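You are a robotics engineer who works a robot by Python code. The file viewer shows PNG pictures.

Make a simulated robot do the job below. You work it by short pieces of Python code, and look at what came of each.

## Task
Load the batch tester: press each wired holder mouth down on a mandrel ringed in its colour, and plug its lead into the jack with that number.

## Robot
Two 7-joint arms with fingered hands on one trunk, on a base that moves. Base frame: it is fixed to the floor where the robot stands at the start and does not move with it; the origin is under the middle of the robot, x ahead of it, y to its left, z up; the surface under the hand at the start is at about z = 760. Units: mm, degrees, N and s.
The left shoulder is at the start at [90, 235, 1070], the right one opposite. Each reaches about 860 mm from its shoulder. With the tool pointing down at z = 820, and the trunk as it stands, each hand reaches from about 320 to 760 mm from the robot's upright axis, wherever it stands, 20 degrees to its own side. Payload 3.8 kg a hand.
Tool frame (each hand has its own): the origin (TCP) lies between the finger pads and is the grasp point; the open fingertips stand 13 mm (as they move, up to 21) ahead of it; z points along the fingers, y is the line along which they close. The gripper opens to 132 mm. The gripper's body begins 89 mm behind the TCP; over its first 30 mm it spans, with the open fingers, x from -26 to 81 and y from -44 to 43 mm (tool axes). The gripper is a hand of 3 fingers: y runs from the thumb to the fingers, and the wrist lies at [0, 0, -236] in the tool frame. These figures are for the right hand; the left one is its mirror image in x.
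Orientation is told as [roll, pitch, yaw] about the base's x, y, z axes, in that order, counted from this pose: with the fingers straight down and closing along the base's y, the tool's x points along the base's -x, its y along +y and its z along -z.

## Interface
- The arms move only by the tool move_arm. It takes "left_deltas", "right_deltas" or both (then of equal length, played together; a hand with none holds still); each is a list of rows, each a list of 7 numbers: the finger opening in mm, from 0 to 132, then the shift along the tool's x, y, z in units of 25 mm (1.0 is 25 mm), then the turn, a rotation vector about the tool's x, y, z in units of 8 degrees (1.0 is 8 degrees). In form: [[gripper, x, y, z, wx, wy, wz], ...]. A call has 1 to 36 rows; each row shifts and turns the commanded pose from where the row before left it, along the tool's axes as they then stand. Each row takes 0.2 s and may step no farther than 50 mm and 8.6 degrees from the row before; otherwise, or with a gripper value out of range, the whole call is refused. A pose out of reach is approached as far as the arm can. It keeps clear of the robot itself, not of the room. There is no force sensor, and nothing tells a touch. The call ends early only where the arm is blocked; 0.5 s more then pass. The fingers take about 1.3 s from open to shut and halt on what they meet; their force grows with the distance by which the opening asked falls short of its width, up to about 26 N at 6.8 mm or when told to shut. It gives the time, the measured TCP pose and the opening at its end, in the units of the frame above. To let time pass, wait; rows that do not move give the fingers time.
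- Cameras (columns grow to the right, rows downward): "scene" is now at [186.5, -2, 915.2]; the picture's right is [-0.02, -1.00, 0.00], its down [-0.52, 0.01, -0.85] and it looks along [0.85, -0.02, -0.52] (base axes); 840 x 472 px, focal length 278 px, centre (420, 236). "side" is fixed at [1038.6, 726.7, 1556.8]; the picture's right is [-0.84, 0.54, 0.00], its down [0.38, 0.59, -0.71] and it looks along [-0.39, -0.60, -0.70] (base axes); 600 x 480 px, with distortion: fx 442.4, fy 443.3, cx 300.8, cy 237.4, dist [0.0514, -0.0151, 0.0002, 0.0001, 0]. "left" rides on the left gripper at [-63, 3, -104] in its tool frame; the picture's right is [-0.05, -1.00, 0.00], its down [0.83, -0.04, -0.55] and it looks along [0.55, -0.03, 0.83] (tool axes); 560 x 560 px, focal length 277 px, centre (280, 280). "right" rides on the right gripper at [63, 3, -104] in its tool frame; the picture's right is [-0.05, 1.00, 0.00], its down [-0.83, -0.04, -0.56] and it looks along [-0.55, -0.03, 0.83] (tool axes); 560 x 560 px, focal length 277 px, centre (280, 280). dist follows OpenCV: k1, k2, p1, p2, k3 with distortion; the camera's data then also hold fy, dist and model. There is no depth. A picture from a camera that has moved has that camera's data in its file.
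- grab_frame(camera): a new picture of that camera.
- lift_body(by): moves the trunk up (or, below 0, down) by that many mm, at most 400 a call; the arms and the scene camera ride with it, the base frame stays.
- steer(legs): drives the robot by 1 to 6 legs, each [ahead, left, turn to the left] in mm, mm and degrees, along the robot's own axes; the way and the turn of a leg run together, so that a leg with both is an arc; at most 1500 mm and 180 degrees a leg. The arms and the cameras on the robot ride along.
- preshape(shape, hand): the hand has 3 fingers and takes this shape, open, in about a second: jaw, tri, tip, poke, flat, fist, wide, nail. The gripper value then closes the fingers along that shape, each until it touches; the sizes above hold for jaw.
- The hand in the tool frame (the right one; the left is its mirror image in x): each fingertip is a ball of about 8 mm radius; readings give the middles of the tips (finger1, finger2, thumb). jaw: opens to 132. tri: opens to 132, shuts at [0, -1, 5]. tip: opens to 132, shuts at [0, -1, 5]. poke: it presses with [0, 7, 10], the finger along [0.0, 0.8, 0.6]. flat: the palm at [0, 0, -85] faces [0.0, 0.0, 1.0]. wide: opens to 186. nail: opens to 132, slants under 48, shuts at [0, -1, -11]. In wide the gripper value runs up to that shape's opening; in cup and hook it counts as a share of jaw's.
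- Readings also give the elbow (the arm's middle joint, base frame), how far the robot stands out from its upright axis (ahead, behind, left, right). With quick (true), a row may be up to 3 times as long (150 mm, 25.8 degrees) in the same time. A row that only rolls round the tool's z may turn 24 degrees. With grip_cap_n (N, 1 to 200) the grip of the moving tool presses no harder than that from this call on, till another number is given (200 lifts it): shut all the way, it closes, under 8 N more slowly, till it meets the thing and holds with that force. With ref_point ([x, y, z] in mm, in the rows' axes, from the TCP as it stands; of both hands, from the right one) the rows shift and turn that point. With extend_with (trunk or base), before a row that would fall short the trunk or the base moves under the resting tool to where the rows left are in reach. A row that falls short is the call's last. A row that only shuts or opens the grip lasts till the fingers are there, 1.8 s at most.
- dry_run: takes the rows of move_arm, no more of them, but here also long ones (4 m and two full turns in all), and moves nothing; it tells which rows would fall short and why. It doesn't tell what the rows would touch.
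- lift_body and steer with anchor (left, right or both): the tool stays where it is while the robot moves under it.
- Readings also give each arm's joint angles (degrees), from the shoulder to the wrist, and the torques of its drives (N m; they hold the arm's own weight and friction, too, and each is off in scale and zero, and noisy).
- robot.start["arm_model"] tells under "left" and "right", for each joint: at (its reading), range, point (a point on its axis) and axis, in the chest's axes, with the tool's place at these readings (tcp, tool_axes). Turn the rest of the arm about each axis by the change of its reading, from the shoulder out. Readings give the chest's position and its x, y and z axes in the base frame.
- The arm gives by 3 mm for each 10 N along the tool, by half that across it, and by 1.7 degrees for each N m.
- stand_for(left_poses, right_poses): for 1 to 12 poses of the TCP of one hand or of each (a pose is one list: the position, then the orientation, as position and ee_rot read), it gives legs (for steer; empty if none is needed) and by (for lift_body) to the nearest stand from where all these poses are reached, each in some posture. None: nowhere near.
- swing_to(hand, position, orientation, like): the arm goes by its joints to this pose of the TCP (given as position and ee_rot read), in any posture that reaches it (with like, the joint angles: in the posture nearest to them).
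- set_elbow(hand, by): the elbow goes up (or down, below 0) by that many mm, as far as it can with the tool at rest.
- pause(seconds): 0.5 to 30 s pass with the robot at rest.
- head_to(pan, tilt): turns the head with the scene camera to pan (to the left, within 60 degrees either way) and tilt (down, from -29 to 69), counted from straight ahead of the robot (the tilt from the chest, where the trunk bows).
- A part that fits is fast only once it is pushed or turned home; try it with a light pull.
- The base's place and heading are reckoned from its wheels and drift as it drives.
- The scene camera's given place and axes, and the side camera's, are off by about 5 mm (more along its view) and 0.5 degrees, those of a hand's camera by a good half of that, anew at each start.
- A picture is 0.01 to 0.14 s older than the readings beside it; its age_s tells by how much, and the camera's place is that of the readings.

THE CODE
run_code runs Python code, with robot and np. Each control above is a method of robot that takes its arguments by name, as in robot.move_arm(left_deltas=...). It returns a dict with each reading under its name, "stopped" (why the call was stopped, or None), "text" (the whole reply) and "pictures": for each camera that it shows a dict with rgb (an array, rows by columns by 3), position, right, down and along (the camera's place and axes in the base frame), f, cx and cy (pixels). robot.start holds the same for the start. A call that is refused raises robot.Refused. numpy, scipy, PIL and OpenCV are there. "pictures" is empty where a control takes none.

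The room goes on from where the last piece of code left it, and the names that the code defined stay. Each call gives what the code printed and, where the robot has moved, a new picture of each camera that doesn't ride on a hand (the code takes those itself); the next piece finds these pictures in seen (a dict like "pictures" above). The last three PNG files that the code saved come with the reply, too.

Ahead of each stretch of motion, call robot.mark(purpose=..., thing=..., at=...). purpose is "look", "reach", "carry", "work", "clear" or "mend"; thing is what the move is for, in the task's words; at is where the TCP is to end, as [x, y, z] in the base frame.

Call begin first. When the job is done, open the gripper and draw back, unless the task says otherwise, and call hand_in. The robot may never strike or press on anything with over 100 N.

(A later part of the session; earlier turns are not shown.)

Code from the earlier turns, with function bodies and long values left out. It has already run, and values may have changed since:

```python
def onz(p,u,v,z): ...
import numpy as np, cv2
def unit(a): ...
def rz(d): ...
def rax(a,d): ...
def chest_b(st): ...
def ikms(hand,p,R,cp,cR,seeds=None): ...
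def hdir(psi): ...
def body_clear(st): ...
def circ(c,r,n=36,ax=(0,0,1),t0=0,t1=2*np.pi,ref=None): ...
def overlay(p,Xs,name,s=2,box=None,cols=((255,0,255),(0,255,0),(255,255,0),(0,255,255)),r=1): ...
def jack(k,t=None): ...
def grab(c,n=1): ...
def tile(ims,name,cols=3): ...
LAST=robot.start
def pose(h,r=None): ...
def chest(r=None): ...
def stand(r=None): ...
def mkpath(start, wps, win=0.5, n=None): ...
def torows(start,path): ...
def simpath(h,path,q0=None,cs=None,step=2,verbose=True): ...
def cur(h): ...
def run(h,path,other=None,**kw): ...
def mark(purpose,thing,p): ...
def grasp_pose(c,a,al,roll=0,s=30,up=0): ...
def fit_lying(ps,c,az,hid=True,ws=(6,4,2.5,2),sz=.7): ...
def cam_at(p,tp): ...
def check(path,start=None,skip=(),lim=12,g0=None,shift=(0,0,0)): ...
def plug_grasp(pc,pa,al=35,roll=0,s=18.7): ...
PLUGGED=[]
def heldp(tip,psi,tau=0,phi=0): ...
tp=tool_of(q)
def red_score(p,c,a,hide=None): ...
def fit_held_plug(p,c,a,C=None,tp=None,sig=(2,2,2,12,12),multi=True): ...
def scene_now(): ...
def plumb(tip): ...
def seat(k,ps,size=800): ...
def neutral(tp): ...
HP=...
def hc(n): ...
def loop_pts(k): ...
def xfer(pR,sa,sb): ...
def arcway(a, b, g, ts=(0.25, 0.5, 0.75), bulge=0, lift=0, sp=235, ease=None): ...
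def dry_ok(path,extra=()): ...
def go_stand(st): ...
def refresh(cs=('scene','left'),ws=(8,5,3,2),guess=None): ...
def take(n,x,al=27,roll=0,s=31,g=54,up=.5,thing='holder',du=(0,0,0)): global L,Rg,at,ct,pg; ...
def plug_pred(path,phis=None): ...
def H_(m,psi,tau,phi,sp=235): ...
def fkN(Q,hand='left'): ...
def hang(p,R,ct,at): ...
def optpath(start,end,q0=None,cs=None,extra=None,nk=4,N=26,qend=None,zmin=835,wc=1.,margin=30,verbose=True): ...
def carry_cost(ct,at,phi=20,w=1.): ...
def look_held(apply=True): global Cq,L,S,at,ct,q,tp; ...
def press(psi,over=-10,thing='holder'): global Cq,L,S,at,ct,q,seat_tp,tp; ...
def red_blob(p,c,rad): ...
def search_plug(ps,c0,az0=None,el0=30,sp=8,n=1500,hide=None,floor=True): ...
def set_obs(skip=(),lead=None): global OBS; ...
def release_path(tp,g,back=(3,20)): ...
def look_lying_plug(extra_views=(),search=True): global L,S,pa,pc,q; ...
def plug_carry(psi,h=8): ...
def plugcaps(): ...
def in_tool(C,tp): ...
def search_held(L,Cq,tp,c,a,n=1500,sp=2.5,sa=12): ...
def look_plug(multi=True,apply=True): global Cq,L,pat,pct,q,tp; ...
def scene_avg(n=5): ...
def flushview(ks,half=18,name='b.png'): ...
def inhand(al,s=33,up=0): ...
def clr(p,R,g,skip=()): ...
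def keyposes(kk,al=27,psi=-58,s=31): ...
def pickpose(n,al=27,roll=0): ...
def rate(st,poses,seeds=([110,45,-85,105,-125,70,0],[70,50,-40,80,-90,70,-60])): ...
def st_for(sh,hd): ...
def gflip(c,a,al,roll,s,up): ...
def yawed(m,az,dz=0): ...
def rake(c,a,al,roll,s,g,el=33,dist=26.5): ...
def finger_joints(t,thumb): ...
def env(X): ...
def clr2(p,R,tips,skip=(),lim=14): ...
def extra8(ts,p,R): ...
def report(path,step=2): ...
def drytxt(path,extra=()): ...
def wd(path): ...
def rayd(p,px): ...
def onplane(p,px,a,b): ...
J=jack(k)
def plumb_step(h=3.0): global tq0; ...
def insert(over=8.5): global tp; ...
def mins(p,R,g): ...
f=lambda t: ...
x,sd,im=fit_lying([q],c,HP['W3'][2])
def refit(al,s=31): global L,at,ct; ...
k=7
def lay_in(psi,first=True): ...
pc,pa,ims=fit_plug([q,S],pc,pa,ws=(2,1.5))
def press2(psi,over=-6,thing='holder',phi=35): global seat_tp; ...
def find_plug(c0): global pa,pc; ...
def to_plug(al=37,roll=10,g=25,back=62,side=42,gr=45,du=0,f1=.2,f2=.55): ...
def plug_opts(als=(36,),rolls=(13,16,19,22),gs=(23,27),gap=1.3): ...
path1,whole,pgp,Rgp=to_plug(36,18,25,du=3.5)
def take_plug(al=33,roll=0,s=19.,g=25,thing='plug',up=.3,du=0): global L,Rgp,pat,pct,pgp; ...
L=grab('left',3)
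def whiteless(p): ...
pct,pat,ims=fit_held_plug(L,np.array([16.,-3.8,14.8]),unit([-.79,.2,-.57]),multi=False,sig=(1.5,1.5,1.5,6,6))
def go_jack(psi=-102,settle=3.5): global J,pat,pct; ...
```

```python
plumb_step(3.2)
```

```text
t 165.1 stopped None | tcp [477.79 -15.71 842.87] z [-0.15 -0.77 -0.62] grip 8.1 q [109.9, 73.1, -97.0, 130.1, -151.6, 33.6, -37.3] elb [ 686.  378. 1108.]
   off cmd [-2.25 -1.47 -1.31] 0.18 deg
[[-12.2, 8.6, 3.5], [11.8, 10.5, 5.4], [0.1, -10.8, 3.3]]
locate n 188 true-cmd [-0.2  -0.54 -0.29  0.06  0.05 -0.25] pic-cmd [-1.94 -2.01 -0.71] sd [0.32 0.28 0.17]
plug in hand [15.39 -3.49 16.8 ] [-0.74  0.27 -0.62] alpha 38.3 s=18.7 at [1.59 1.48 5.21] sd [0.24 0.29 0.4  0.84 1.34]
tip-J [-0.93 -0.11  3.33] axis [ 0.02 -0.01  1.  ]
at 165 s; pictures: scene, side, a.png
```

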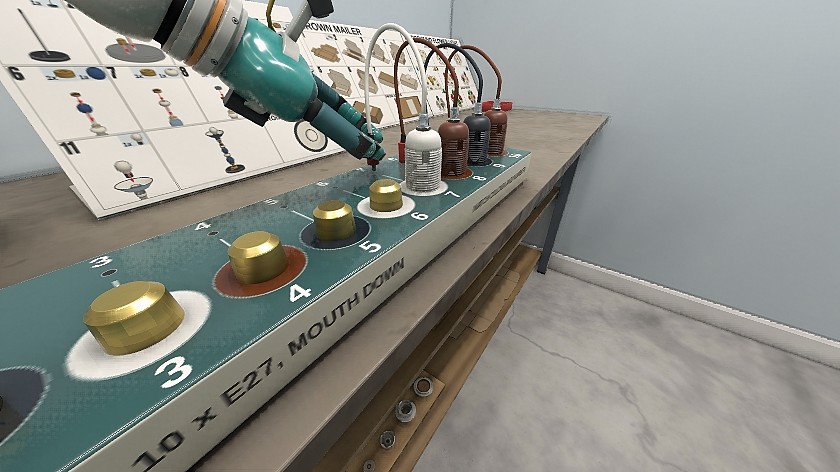

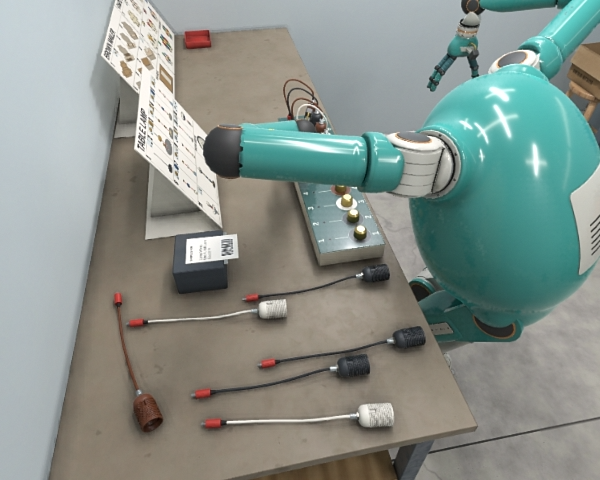

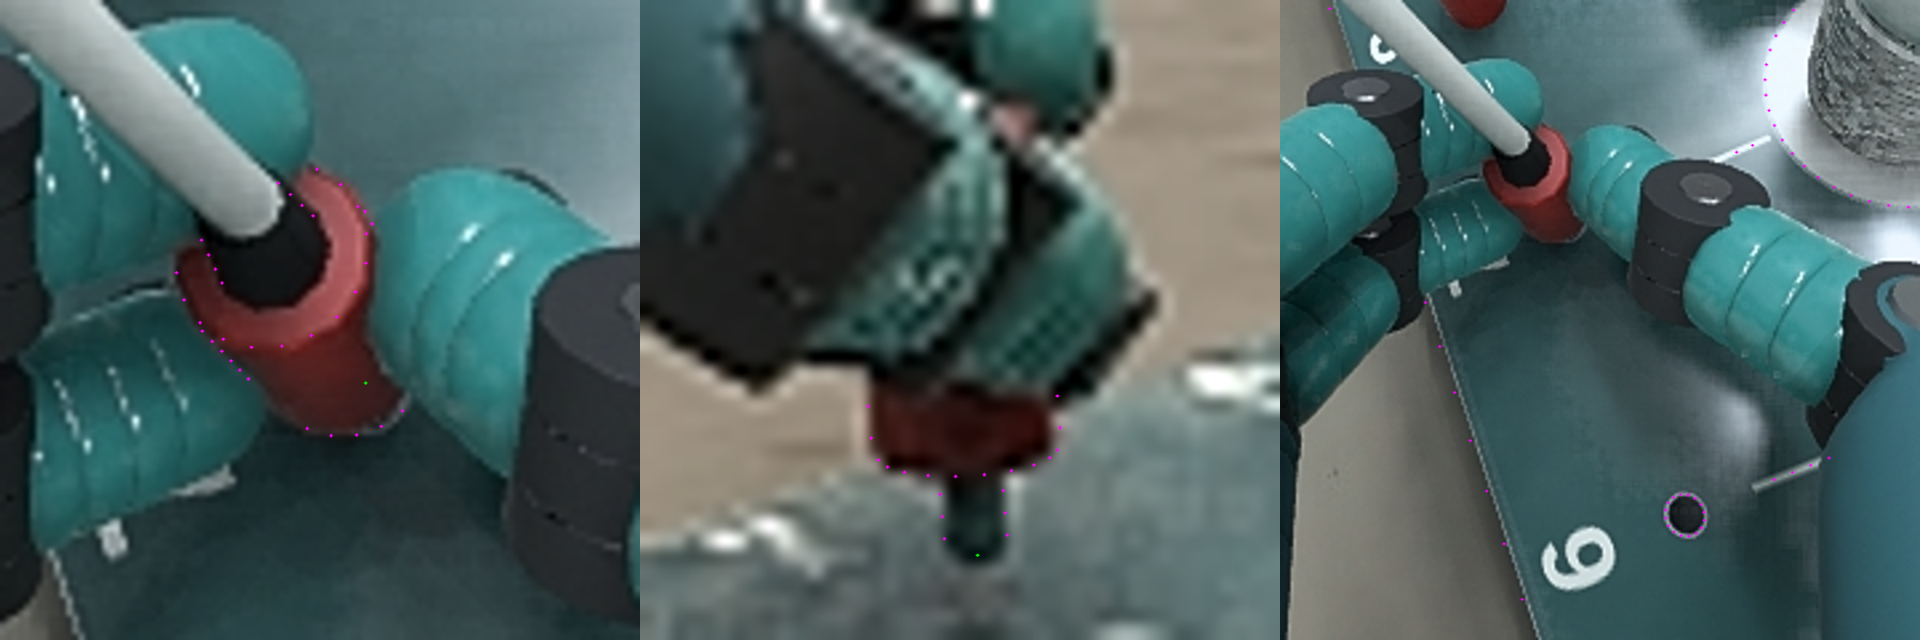

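```python
print(clr2(*plumb(J-[0,0,8.6]),LAST['left_fingertips']));insert(8.5)
```

```text
{'tester': (4.6, [12, 10, 5])}
9 rows: every row is in reach
t 167.0 stopped None | tcp [476.25 -16.18 829.77] z [-0.14 -0.78 -0.61] grip 8.4 q [101.7, 72.5, -90.0, 130.1, -154.3, 36.2, -40.7] elb [ 690.  379. 1075.]
   off cmd [-3.77 -1.85  6.17] 1.10 deg
force [-1.14 -2.72 14.81] [[-12.2, 8.6, 3.5], [11.8, 10.5, 5.4], [0.5, -10.7, 1.9]] None
locate n 180 true-cmd [-1.11 -0.19 -0.02 -0.66 -0.03 -0.27] pic-cmd [-2.28 -1.31 -0.6 ] sd [0.3  0.25 0.16]
plug in hand [16.   -2.72 16.85] [-0.74  0.27 -0.61] alpha 37.7 s=18.7 at [2.09 2.35 5.42] sd [0.24 0.21 0.38 0.81 1.02]
tip-J [-0.18 -0.48 -8.65] axis [0. 0. 1.]
at 167 s; pictures: scene, side, a.png, b.png
```

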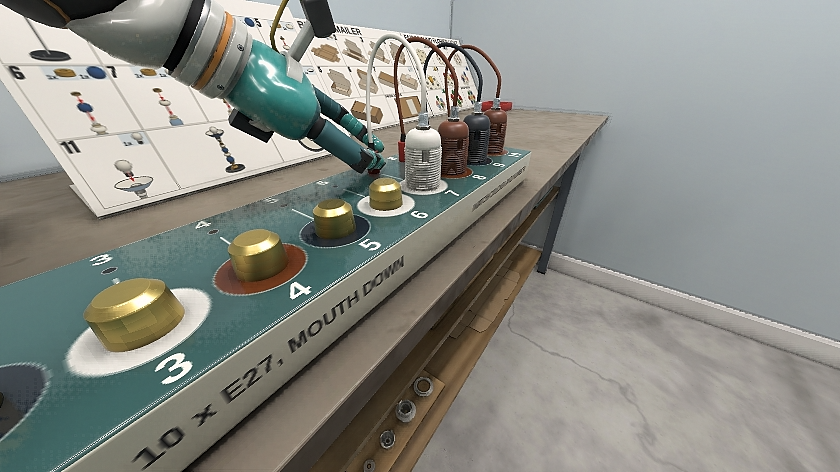

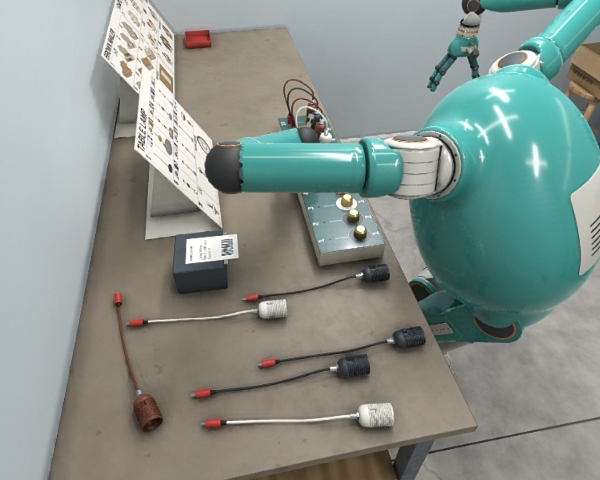

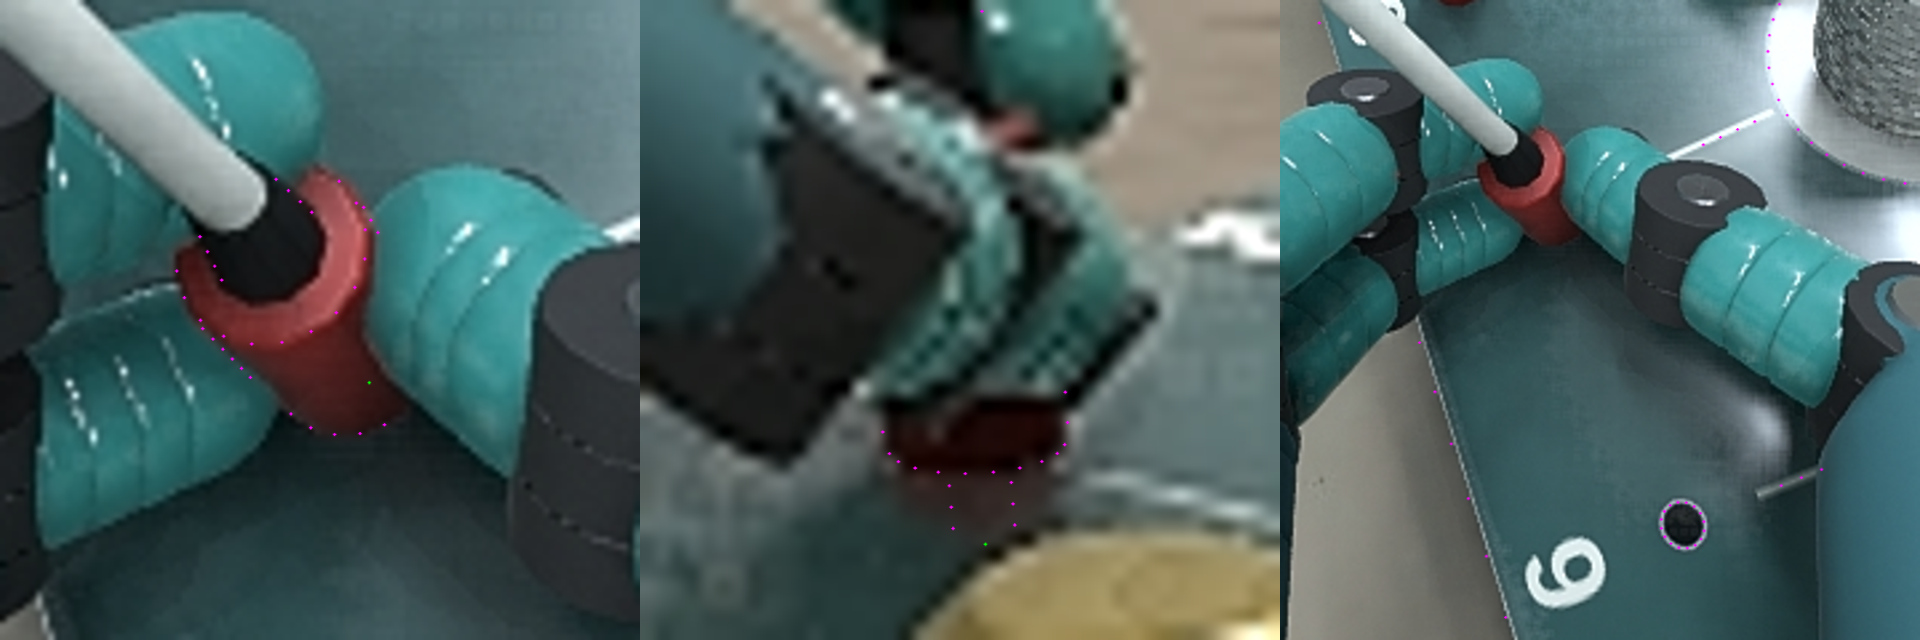

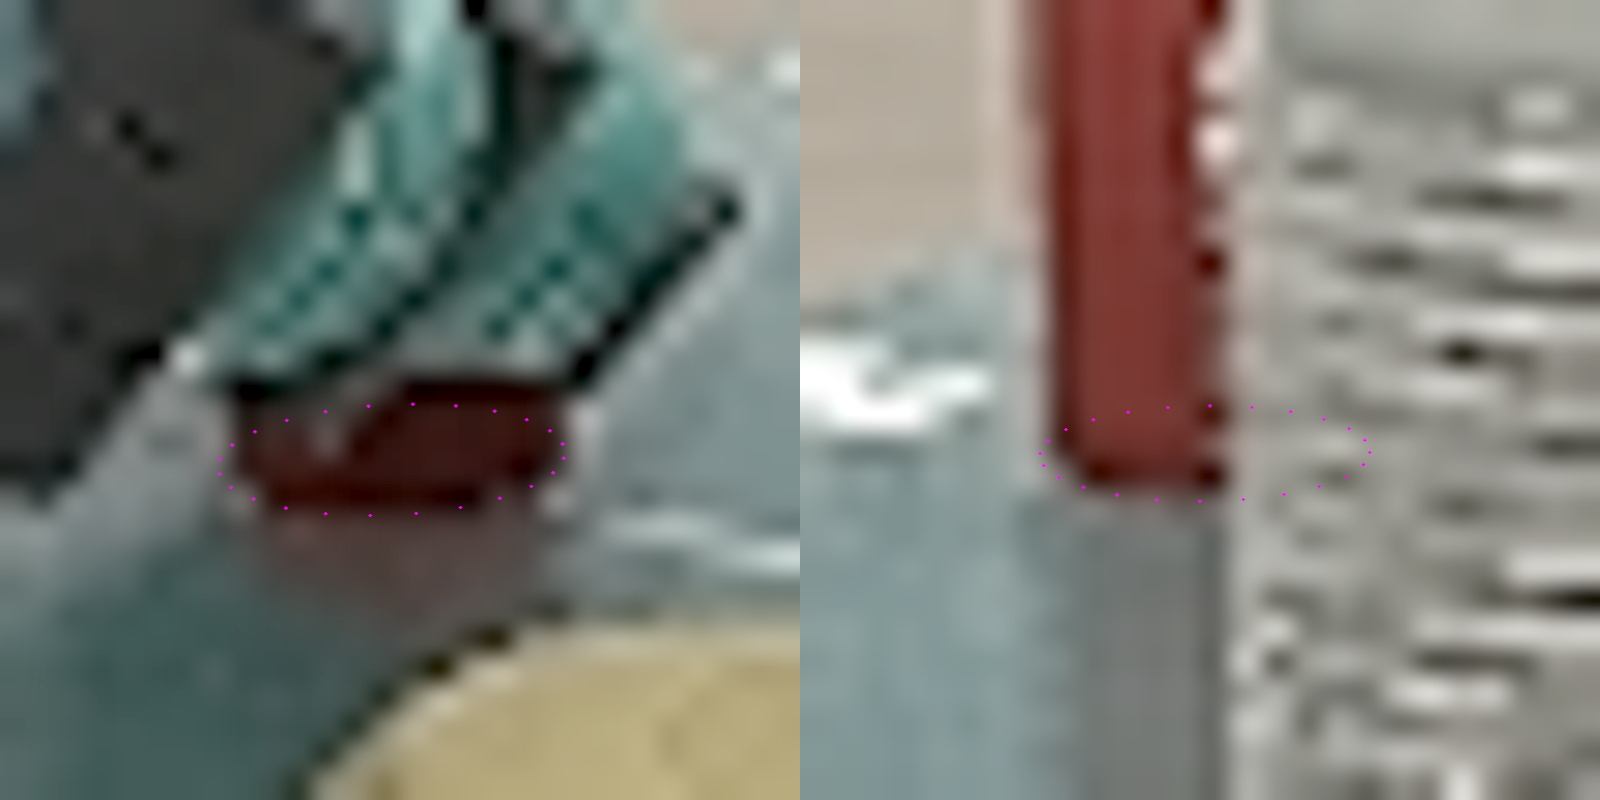

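```python
PLUGGED.append(7)
def leave_plug(thing,g=40,side=(30,25,22),turn=.0):
    path1,pn,Rn=release_path(tp,26);set_obs();R2=rax([1,0,0],10)@Rn
    path2=mkpath((pn,Rn),[(pn-36*Rn[:,2],Rn,26,110),(pn-52*Rn[:,2]+side,R2,g,200)],win=.4)
    path=path1+path2;check(path2,start=(pn,Rn),g0=26);print(wd(path2));dry_ok(path)
    mark('clear',thing,path[-1][0]);return run('left',path)
stB=st_for((359,591),-54);print(stB,body_clear(stB))
rate(stB,keyposes(6,27,-58)+keyposes(5,32,-56)+[pickpose('W1',27,0),pickpose('K4',32,0)],([110,45,-85,105,-125,70,0],[70,100,-60,110,-60,70,-60]))
r=leave_plug('plug of holder 7')
```

```text
(128, 495, -54) ({'table': 49, 'tester': 103}, 'knee u', 355, 'shoulder', array([ 359.,  591., 1058.]))
Traceback (most recent call last):
  File "code140", line 8, in <module>
    rate(stB,keyposes(6,27,-58)+keyposes(5,32,-56)+[pickpose('W1',27,0),pickpose('K4',32,0)],([110,45,-85,105,-125,70,0],[70,100,-60,110,-60,70,-60]))
             ~~~~~~~~^^^^^^^^^^
  File "code82", line 4, in keyposes
    c_,a_=inhand(al,s);d=np.array([0,60.*(9-kk),0])
          ~~~~~~^^^^^^
  File "code79", line 2, in inhand
    c,a=hc('B2');p,R=grasp_pose(c,a,al,0,s,up);return R.T@(c-p),R.T@a
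        ~~^^^^^^
  File "code49", line 12, in hc
    def hc(n): return np.array([HP[n][0],HP[n][1],778.7]),hdir(HP[n][2])
                                ~~^^^
KeyError: 'B2'
at 167 s; pictures: none, as the robot has not moved
```

```python
def inhand(al,s=33,up=0):
    c,a=np.array([0,0,778.7]),hdir(-90);p,R=grasp_pose(c,a,al,0,s,up);return R.T@(c-p),R.T@a
rate(stB,keyposes(6,27,-58)+keyposes(5,32,-56)+[pickpose('W1',27,0),pickpose('K4',32,0)],([110,45,-85,105,-125,70,0],[70,100,-60,110,-60,70,-60]))
r=leave_plug('plug of holder 7')
```

```text
(128, 495, -54) ({'table': 49, 'tester': 103}, 'knee u', 355, 'shoulder', array([ 359.,  591., 1058.]))
     place6 e0 q5:15 mand41 | pg6 e0 q6:22 teste56 | ins6 e0 q4:29 teste60 | place5 e0 q4:14 trunk44 | pg5 e0 q6:22 teste56 | ins5 e0 q4:17 teste60 | W1 e0 q2:4 table68 | K4 e0 q2:9 table58
hand clearance {'tester': (6.6, 0, [0, -22, 4]), 'loop7': (0.6, 1, [-12, 21, 5]), 'plug7': (5.3, 0, [-12, 21, 5])}
[340, 319, 320]
9 rows: every row is in reach
t 169.8 stopped None | tcp [514.13  49.88 884.67] z [-0.14 -0.65 -0.74] grip 39.3 q [120.5, 88.2, -98.3, 135.8, -114.8, 35.0, -66.8] elb [ 683.  452. 1153.]
   off cmd [-3.27 -0.94 -1.63] 0.24 deg
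at 170 s; pictures: scene, side
```

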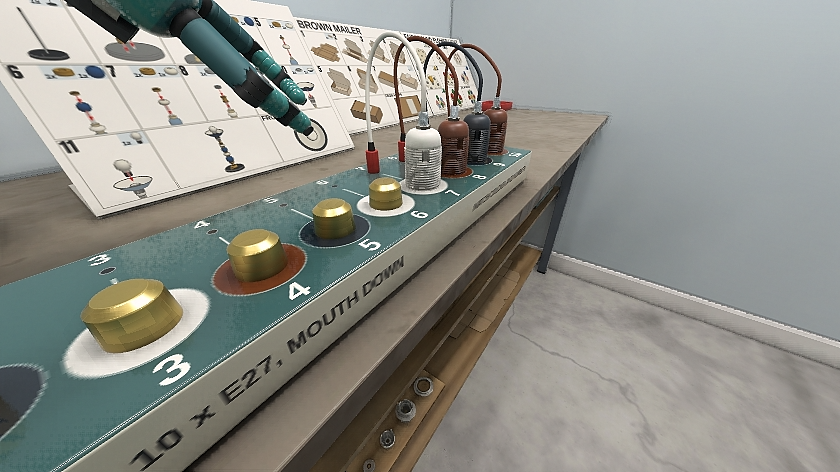

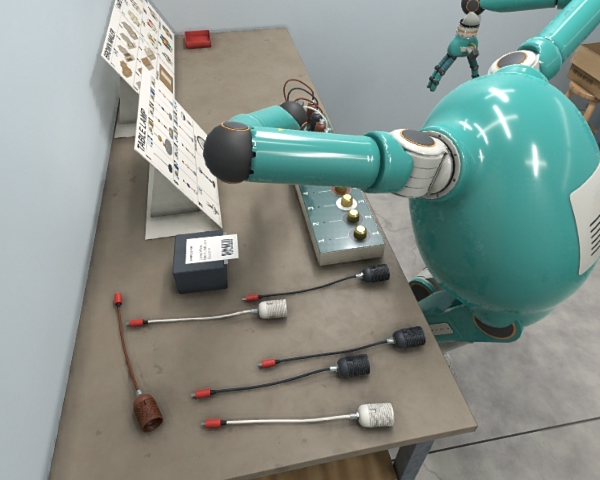

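```python
Cq=scene_now();S=grab('side',3)
tile([overlay(Cq,[],None,6,(500,140,640,290)),overlay(S,[],None,6,(340,330,490,480))],'a.png')
print('right front leg foot',[np.round(onz(Cq,*px,0)) for px in ((538,272),(546,274))])
SS=([110,45,-85,105,-125,70,0],[70,100,-60,110,-60,70,-60])
for sh,hd in (((345,591),-45),((330,591),-38)):
    rate(st_for(sh,hd),keyposes(6,27,-58)+keyposes(5,32,-56)+[pickpose('W1',27,0),pickpose('W1',27,-8),pickpose('K4',32,0)],SS)
rate(stand(),[pickpose('W1',27,0),pickpose('W1',27,-8),pickpose('W2',27,0)],SS)
```

```text
right front leg foot [array([  408., -1074.,     0.]), array([  369., -1082.,    -0.])]
(132, 460, -45) ({'table': 53, 'tester': 87}, 'knee u', 361, 'shoulder', array([ 345.,  591., 1058.]))
     place6 e0 q5:15 mand41 | pg6 e0 q6:21 teste56 | ins6 e0 q4:31 teste60 | place5 e0 q4:14 trunk16 | pg5 e0 q6:20 teste56 | ins5 e0 q4:19 teste60 | W1 e0 q2:5 table68 | W1 e0 q2:6 table67 | K4 e0 q4:11 table58
(135, 435, -38) ({'table': 57, 'tester': 78}, 'knee u', 362, 'shoulder', array([ 330.,  591., 1058.]))
     place6 e0 q5:15 trunk32 | pg6 e0 q6:24 teste56 | ins6 e0 q4:32 teste60 | place5 e0 q4:14 trunk-3 | pg5 e0 q6:25 teste56 | ins5 e0 q4:20 teste60 | W1 e0 q2:9 table68 | W1 e0 q2:10 table67 | K4 e0 q4:14 table58
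[125.94 364.93 -53.1 ] ({'table': 51, 'tester': 68}, 'knee u', 353, 'shoulder', array([ 355.,  465., 1058.]))
     W1 e0 q2:13 table68 | W1 e0 q2:12 table67 | W2 e0 q2:20 box60
at 170 s; pictures: a.png
```

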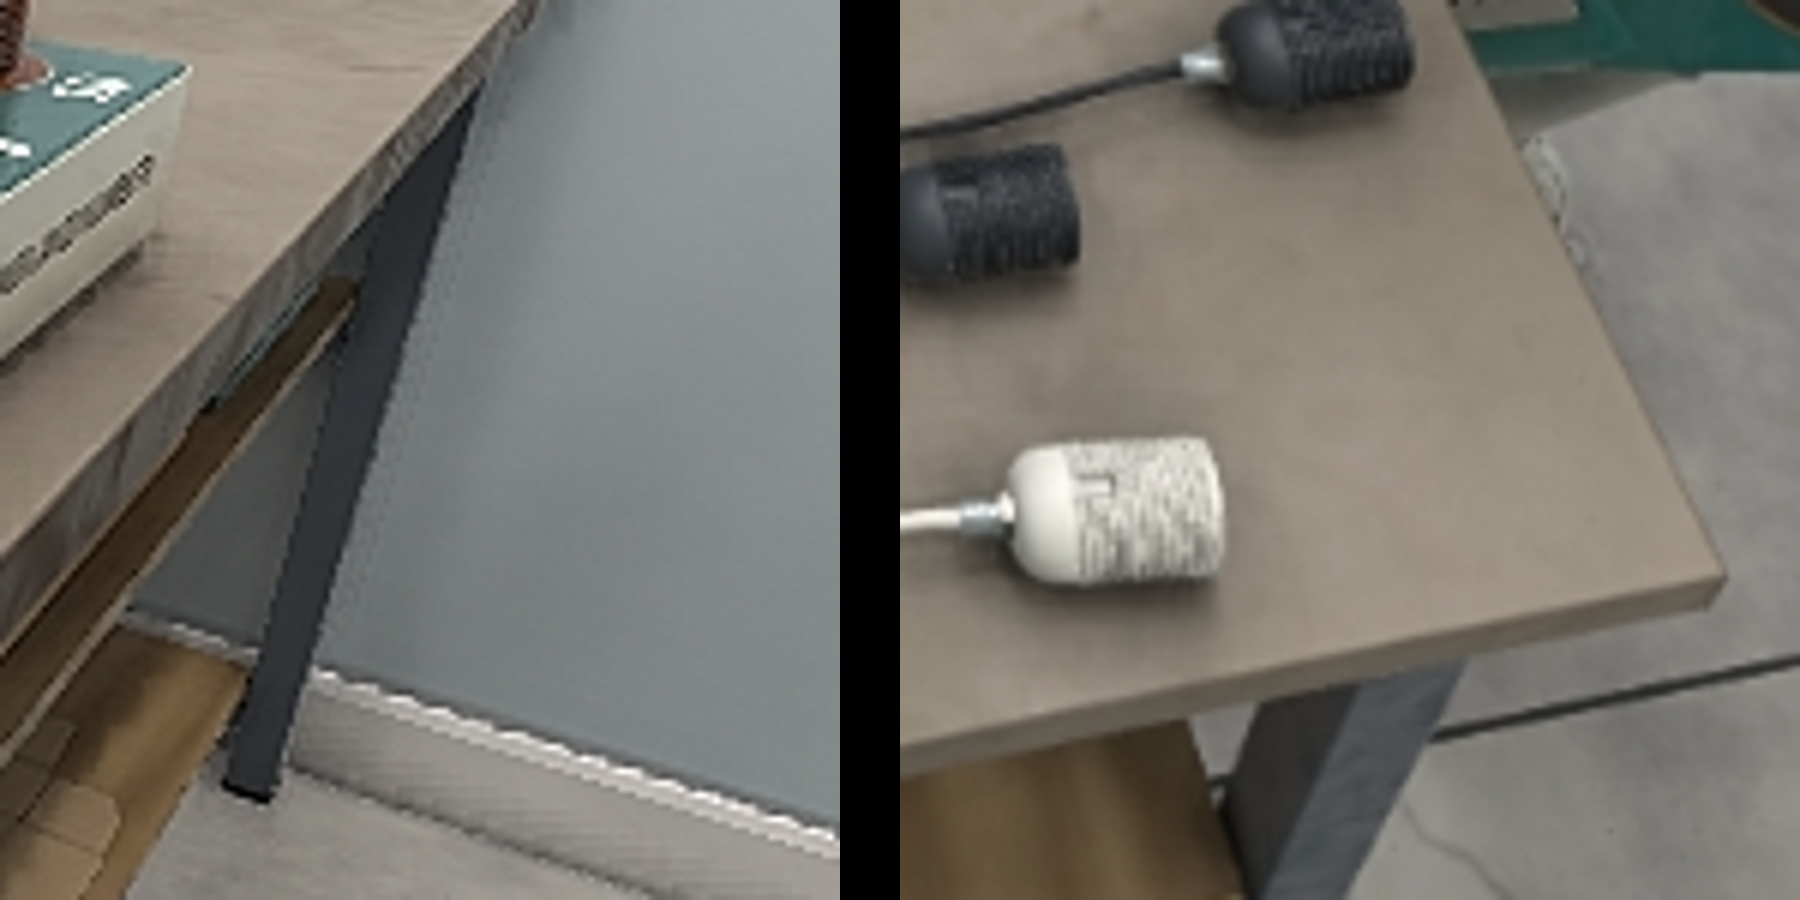

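```python
Rr_=grab('right',2);st=stand()
def rob(X): return np.array(X)@rz(st[2]).T+[st[0],st[1],0]
ring=lambda r_,z_:rob(circ(np.array([0,0,z_]),r_,72)[0])
print(Rr_['position'],Rr_['along'])
tile([overlay(Rr_,[ring(280,0),ring(280,150)],None,1.7),overlay(S,[ring(280,0),ring(280,150)],None,3,(300,160,600,480))],'a.png')
```

```text
[ -52.93 -123.27 1000.83] [-0.01 -0.55 -0.83]
at 170 s; pictures: a.png
```

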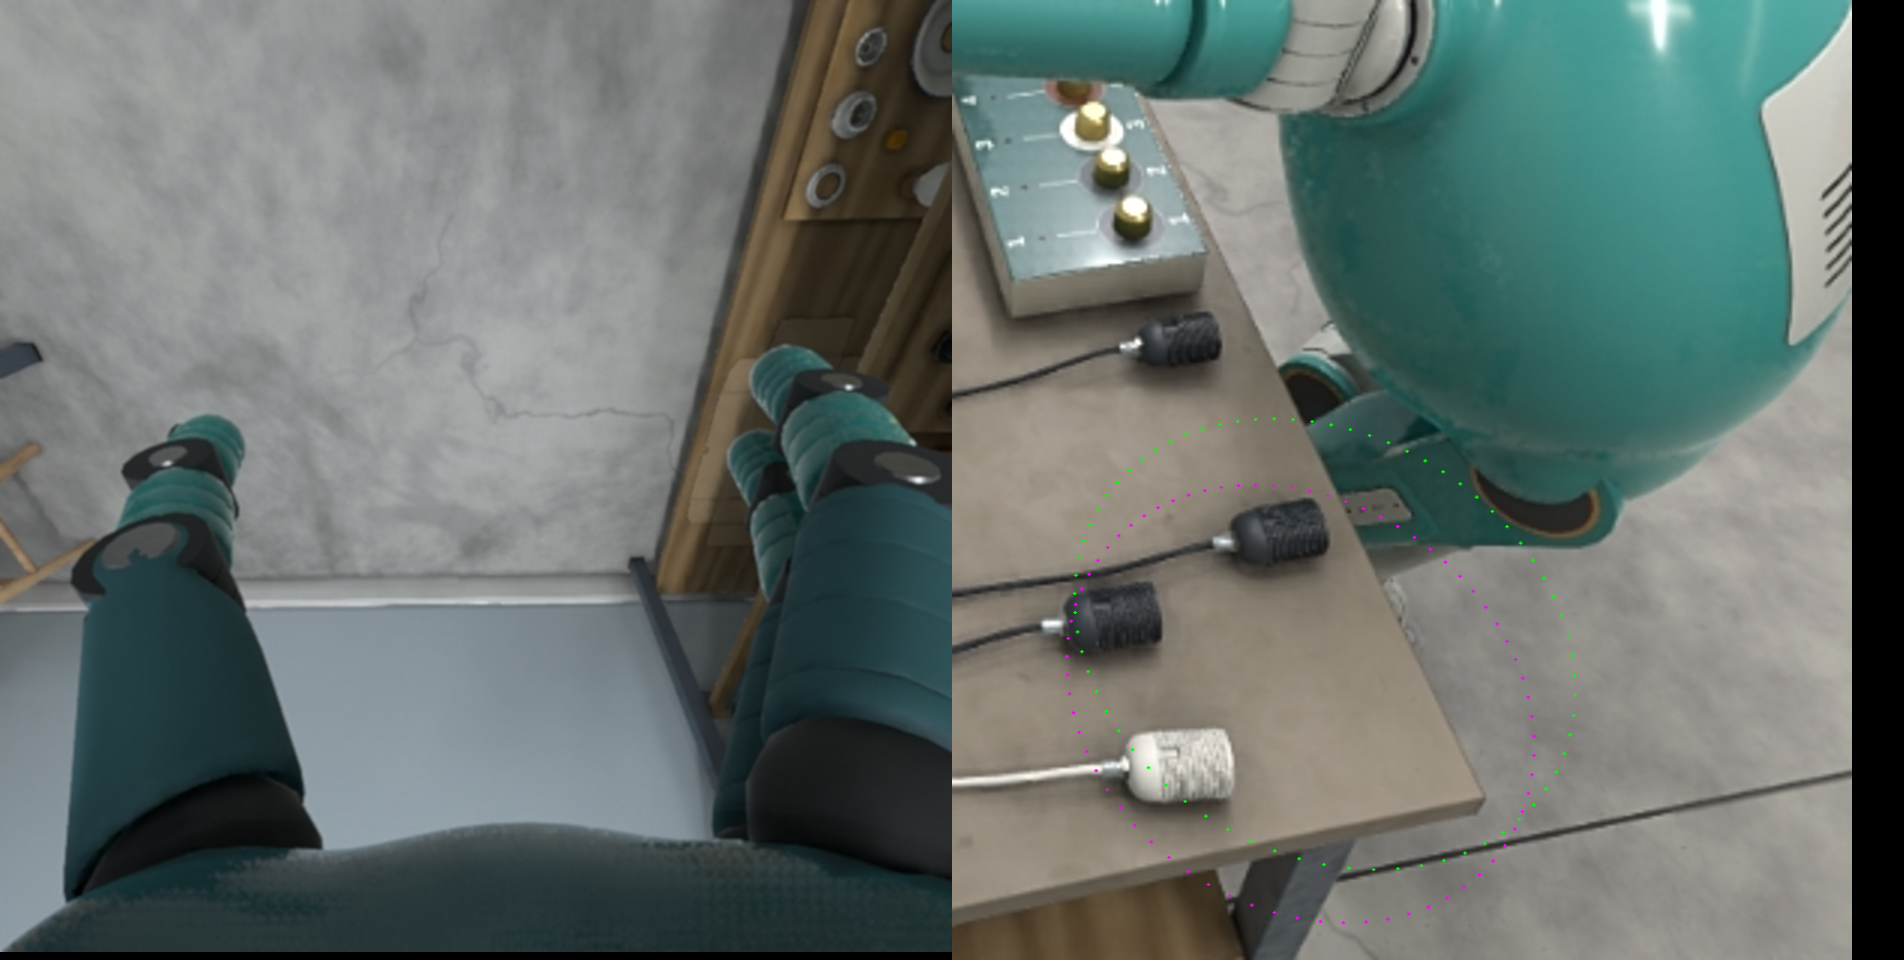

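```python
def emu(path,st):
    p2=[(*xfer((p,R),st,stand()),g) for p,R,g in path];kk=int(np.ceil(len(p2)/35));p2=p2[::-1][::kk][::-1]
    return robot.dry_run(left_deltas=torows(cur('left'),p2))['text'].split('\n')[0]
def wd2(path,st):
    cp,cR=chest_b(st);sh=cp+cR@[20,243,0];return [int(np.linalg.norm(p-236*R[:,2]-sh)) for p,R,g in path[::2]]
stB=st_for((354,590),-50);print(stB,body_clear(stB));csB=chest_b(stB)
s0=xfer(cur('left'),stand(),stB);set_obs()
pg,Rg=grasp_pose(*hc('W1'),31,0,31,.5);pre=(pg-62*Rg[:,2],Rg)
qe=ikms('left',*pre,*csB,[[70,120,-60,110,-60,70,-60],[100,130,-90,110,-60,70,-20]])[0];print(qe)
way,Q=optpath(s0,(pre[0]+[12,-12,15],Rg),cs=csB,qend=qe[0],nk=5,zmin=865,margin=35,via=[60,0,30])
path=mkpath(s0,[(p,R,54,235,42) for p,R in way]+[(*pre,54,120)],win=.55);print(len(path),wd2(path,stB));check(path,start=s0,lim=40)
fin=[(pg-30*Rg[:,2],Rg,54),(pg,Rg,54)];qg=simpath('left',path+fin,cs=csB,step=4);print(emu(path+fin,stB))
```

```text
(131, 478, -50) ({'table': 49, 'tester': 94}, 'knee u', 360, 'shoulder', array([ 354.,  590., 1058.]))
(array([ 42.24, 147.  , -90.01, 125.8 , -36.65,  55.09, -91.51]), np.float64(4.459876085495245), ('table', 'cam', 109), np.float64(11.12538165415646))
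cost 927 end err 1.0
[539. 185. 886.] [-0.1 -0.7 -0.7] [ 121.   89.  -99.  134. -111.   34.  -71.] elb [ 677.  602. 1155.]
[578. 254. 869.] [-0.2 -0.4 -0.9] [114.  96. -89. 129. -81.  48. -78.] elb [ 671.  643. 1147.]
[596. 352. 865.] [-0.3 -0.2 -0.9] [105. 105. -81. 126. -66.  65. -74.] elb [ 653.  692. 1149.]
[598. 464. 866.] [-0.4 -0.  -0.9] [ 94. 117. -77. 125. -55.  77. -70.] elb [ 616.  745. 1168.]
[584. 588. 864.] [-0.6  0.2 -0.8] [ 80. 124. -78. 120. -50.  90. -66.] elb [ 593.  762. 1189.]
[548. 735. 851.] [-0.5  0.1 -0.9] [ 66. 149. -96. 125. -49.  69. -77.] elb [ 480.  784. 1274.]
21 [326, 337, 349, 356, 357, 357, 364, 370, 357, 338, 333]
hand clearance {'W1': (38.0, 20, [-12, 35, 5])}
3 [571. 235. 872.] [121.  94. -98. 130. -87.  43. -77.] e0.0 ('box', 'hand', 135) [ 672.  631. 1157.]
7 [595. 349. 865.] [122. 105. -99. 127. -66.  63. -75.] e0.0 ('box', 'hand', 117) [ 652.  689. 1158.]
11 [596. 489. 866.] [ 118.  119. -101.  125.  -57.   83.  -67.] e0.0 ('box', 'cam', 91) [ 611.  759. 1154.]
15 [574. 634. 859.] [ 108.  131. -106.  121.  -57.   97.  -61.] e0.0 ('table', 'cam', 116) [ 560.  805. 1163.]
19 [537. 746. 838.] [ 45. 147. -91. 126. -38.  57. -90.] e5.2 ('table', 'cam', 110) [ 515.  731. 1296.]
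22 [504. 751. 783.] [ 40. 141. -95. 131. -42.  42. -89.] e0.0 ('table', 'cam', 60) [ 546.  731. 1274.]
every row is in reach
at 170 s; pictures: scene, side
```

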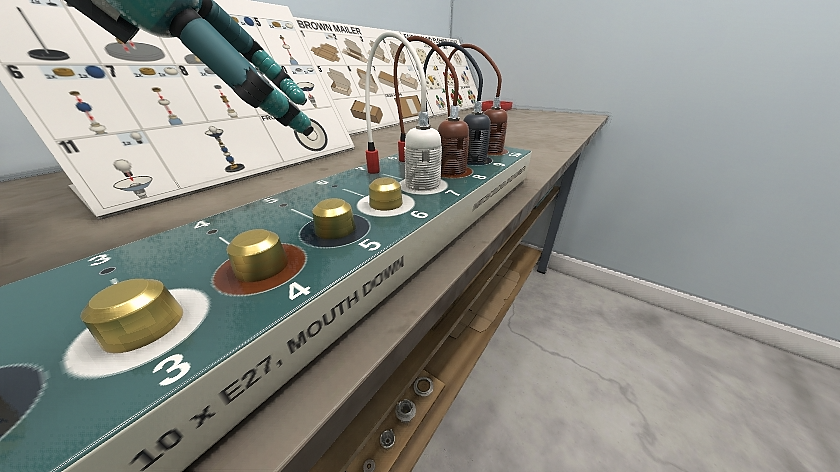

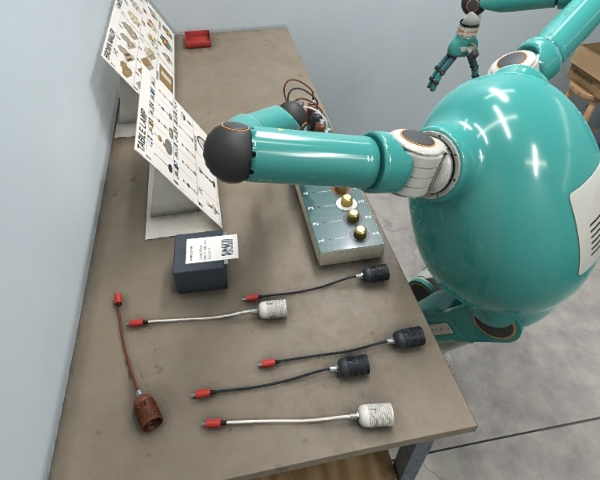

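```python
pg,Rg=grasp_pose(*hc('W2'),27,0,31,.5)
mark('reach','white holder for mandrel 6',pg)
go_stand(stB);ims=refresh(cs=('scene','left'))
print(cur('left')[0],pose('left')[0])
set_obs();pre=(pg-62*Rg[:,2],Rg)
qe=ikms('left',*pre,*chest(),[[110,100,-90,110,-60,70,-40]])[0];print(qe)
way,Q=optpath(cur('left'),(pre[0]+[6,-22,18],Rg),qend=qe[0],nk=4,zmin=875,margin=35,via=[0,0,30])
path=mkpath(cur('left'),[(p,R,50,235,42) for p,R in way]+[(*pre,50,120)],win=.55);print(len(path),wd(path));check(path,lim=40)
fin=[(pg-30*Rg[:,2],Rg,50),(pg,Rg,50)];qg=simpath('left',path+fin,step=3);print(drytxt(path,fin))
```

```text
leg [-85.4  74.3   3.1]
{} None [137.2  480.48 -50.2 ]
drift [-0.43  1.83  0.04] [0.09 0.05 0.03]
scene n 486 d [ 0.13 -0.21  0.73  0.02 -0.12 -0.13] med 0.22
left n 351 d [ 0.31  0.64 -0.08  0.11  0.25 -0.32] med 0.43
stand [135.26 481.19 -49.95] ({'table': 45, 'tester': 91}, 'knee u', 364, 'shoulder', array([ 359.,  593., 1058.]))
[534.33 186.09 884.53] [532.31 185.58 883.89]
(array([104.59, 111.93, -95.41, 106.71, -55.09,  83.18, -34.96]), np.float64(8.746649495374072e-05), ('box', 'cam', 86), np.float64(0.005433558076911038))
cost 272 end err 0.1
[534. 186. 885.] [-0.1 -0.7 -0.7] [ 121.   88.  -98.  136. -115.   35.  -67.] elb [ 683.  597. 1154.]
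[585. 217. 875.] [-0.1 -0.5 -0.9] [122.  91. -97. 128. -91.  45. -67.] elb [ 679.  612. 1159.]
[619. 271. 876.] [-0.1 -0.3 -0.9] [123.  96. -97. 124. -78.  57. -59.] elb [ 673.  638. 1161.]
[644. 336. 881.] [-0.2 -0.2 -1. ] [123. 101. -97. 119. -68.  70. -50.] elb [ 664.  668. 1161.]
[663. 404. 882.] [-0.3 -0.  -1. ] [122. 106. -99. 112. -60.  81. -41.] elb [ 654.  694. 1158.]
[681. 468. 857.] [-0.5  0.  -0.9] [ 119.  109. -106.  104.  -55.   86.  -33.] elb [ 647.  710. 1152.]
20 [318, 335, 354, 368, 379, 393, 408, 425, 441, 436]
hand clearance {'box': (27.6, 13, [-12, 33, 5]), 'W2': (37.6, 19, [-12, 33, 5])}
2 [561. 198. 878.] [ 122.   89.  -99.  132. -103.   39.  -67.] e0.0 ('tester', 'hand', 133) [ 681.  603. 1158.]
5 [599. 236. 875.] [124.  93. -99. 126. -85.  49. -64.] e0.0 ('box', 'hand', 129) [ 677.  621. 1162.]
8 [628. 293. 878.] [ 126.   98. -100.  122.  -74.   61.  -56.] e0.0 ('box', 'hand', 123) [ 670.  648. 1165.]
11 [650. 356. 883.] [ 126.  103. -101.  117.  -65.   73.  -47.] e0.0 ('box', 'hand', 122) [ 660.  676. 1163.]
14 [668. 420. 877.] [ 124.  107. -104.  110.  -58.   82.  -39.] e0.0 ('box', 'cam', 98) [ 652.  698. 1158.]
17 [677. 478. 848.] [ 119.  111. -108.  105.  -56.   85.  -34.] e0.0 ('box', 'cam', 83) [ 643.  717. 1152.]
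20 [660. 492. 810.] [ 116.  111. -112.  109.  -57.   78.  -34.] e0.0 ('box', 'cam', 72) [ 641.  722. 1149.]
21 [647. 493. 783.] [ 114.  110. -114.  112.  -59.   72.  -34.] e0.0 ('box', 'hand', 60) [ 645.  718. 1146.]
every row is in reach
at 172 s; pictures: scene, side
```

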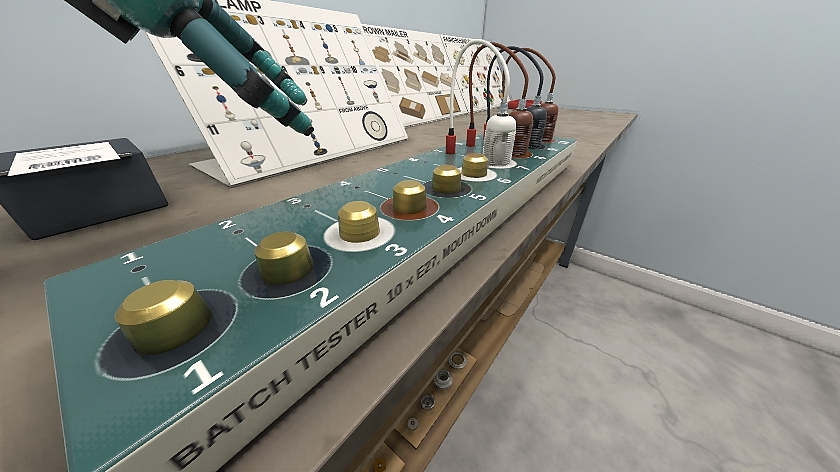

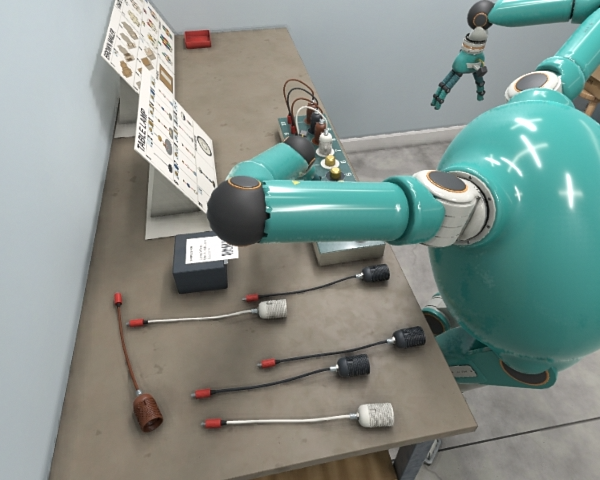

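```python
def look_lying(n):
    global L,x
    L=cam_at(grab('left'),cur('left'));x,sd,im=fit_lying([L],hc(n)[0],HP[n][2]);print(x,sd)
    tile([overlay(L,[],None,1.7)]+(im if isinstance(im,list) else [im]),'a.png')
r=run('left',path);look_lying('W2')
```

```text
t 175.8 stopped None | tcp [673.1  491.01 839.49] z [-0.45  0.04 -0.89] grip 49.0 q [111.9, 111.9, -102.8, 106.8, -55.6, 83.2, -35.1] elb [ 640.  724. 1151.]
   off cmd [-1.58  0.52  0.86] 0.33 deg
[614.86 492.98 778.42  -4.5 ] [0.65 0.2  0.5  0.23]
at 176 s; pictures: scene, side, a.png
```

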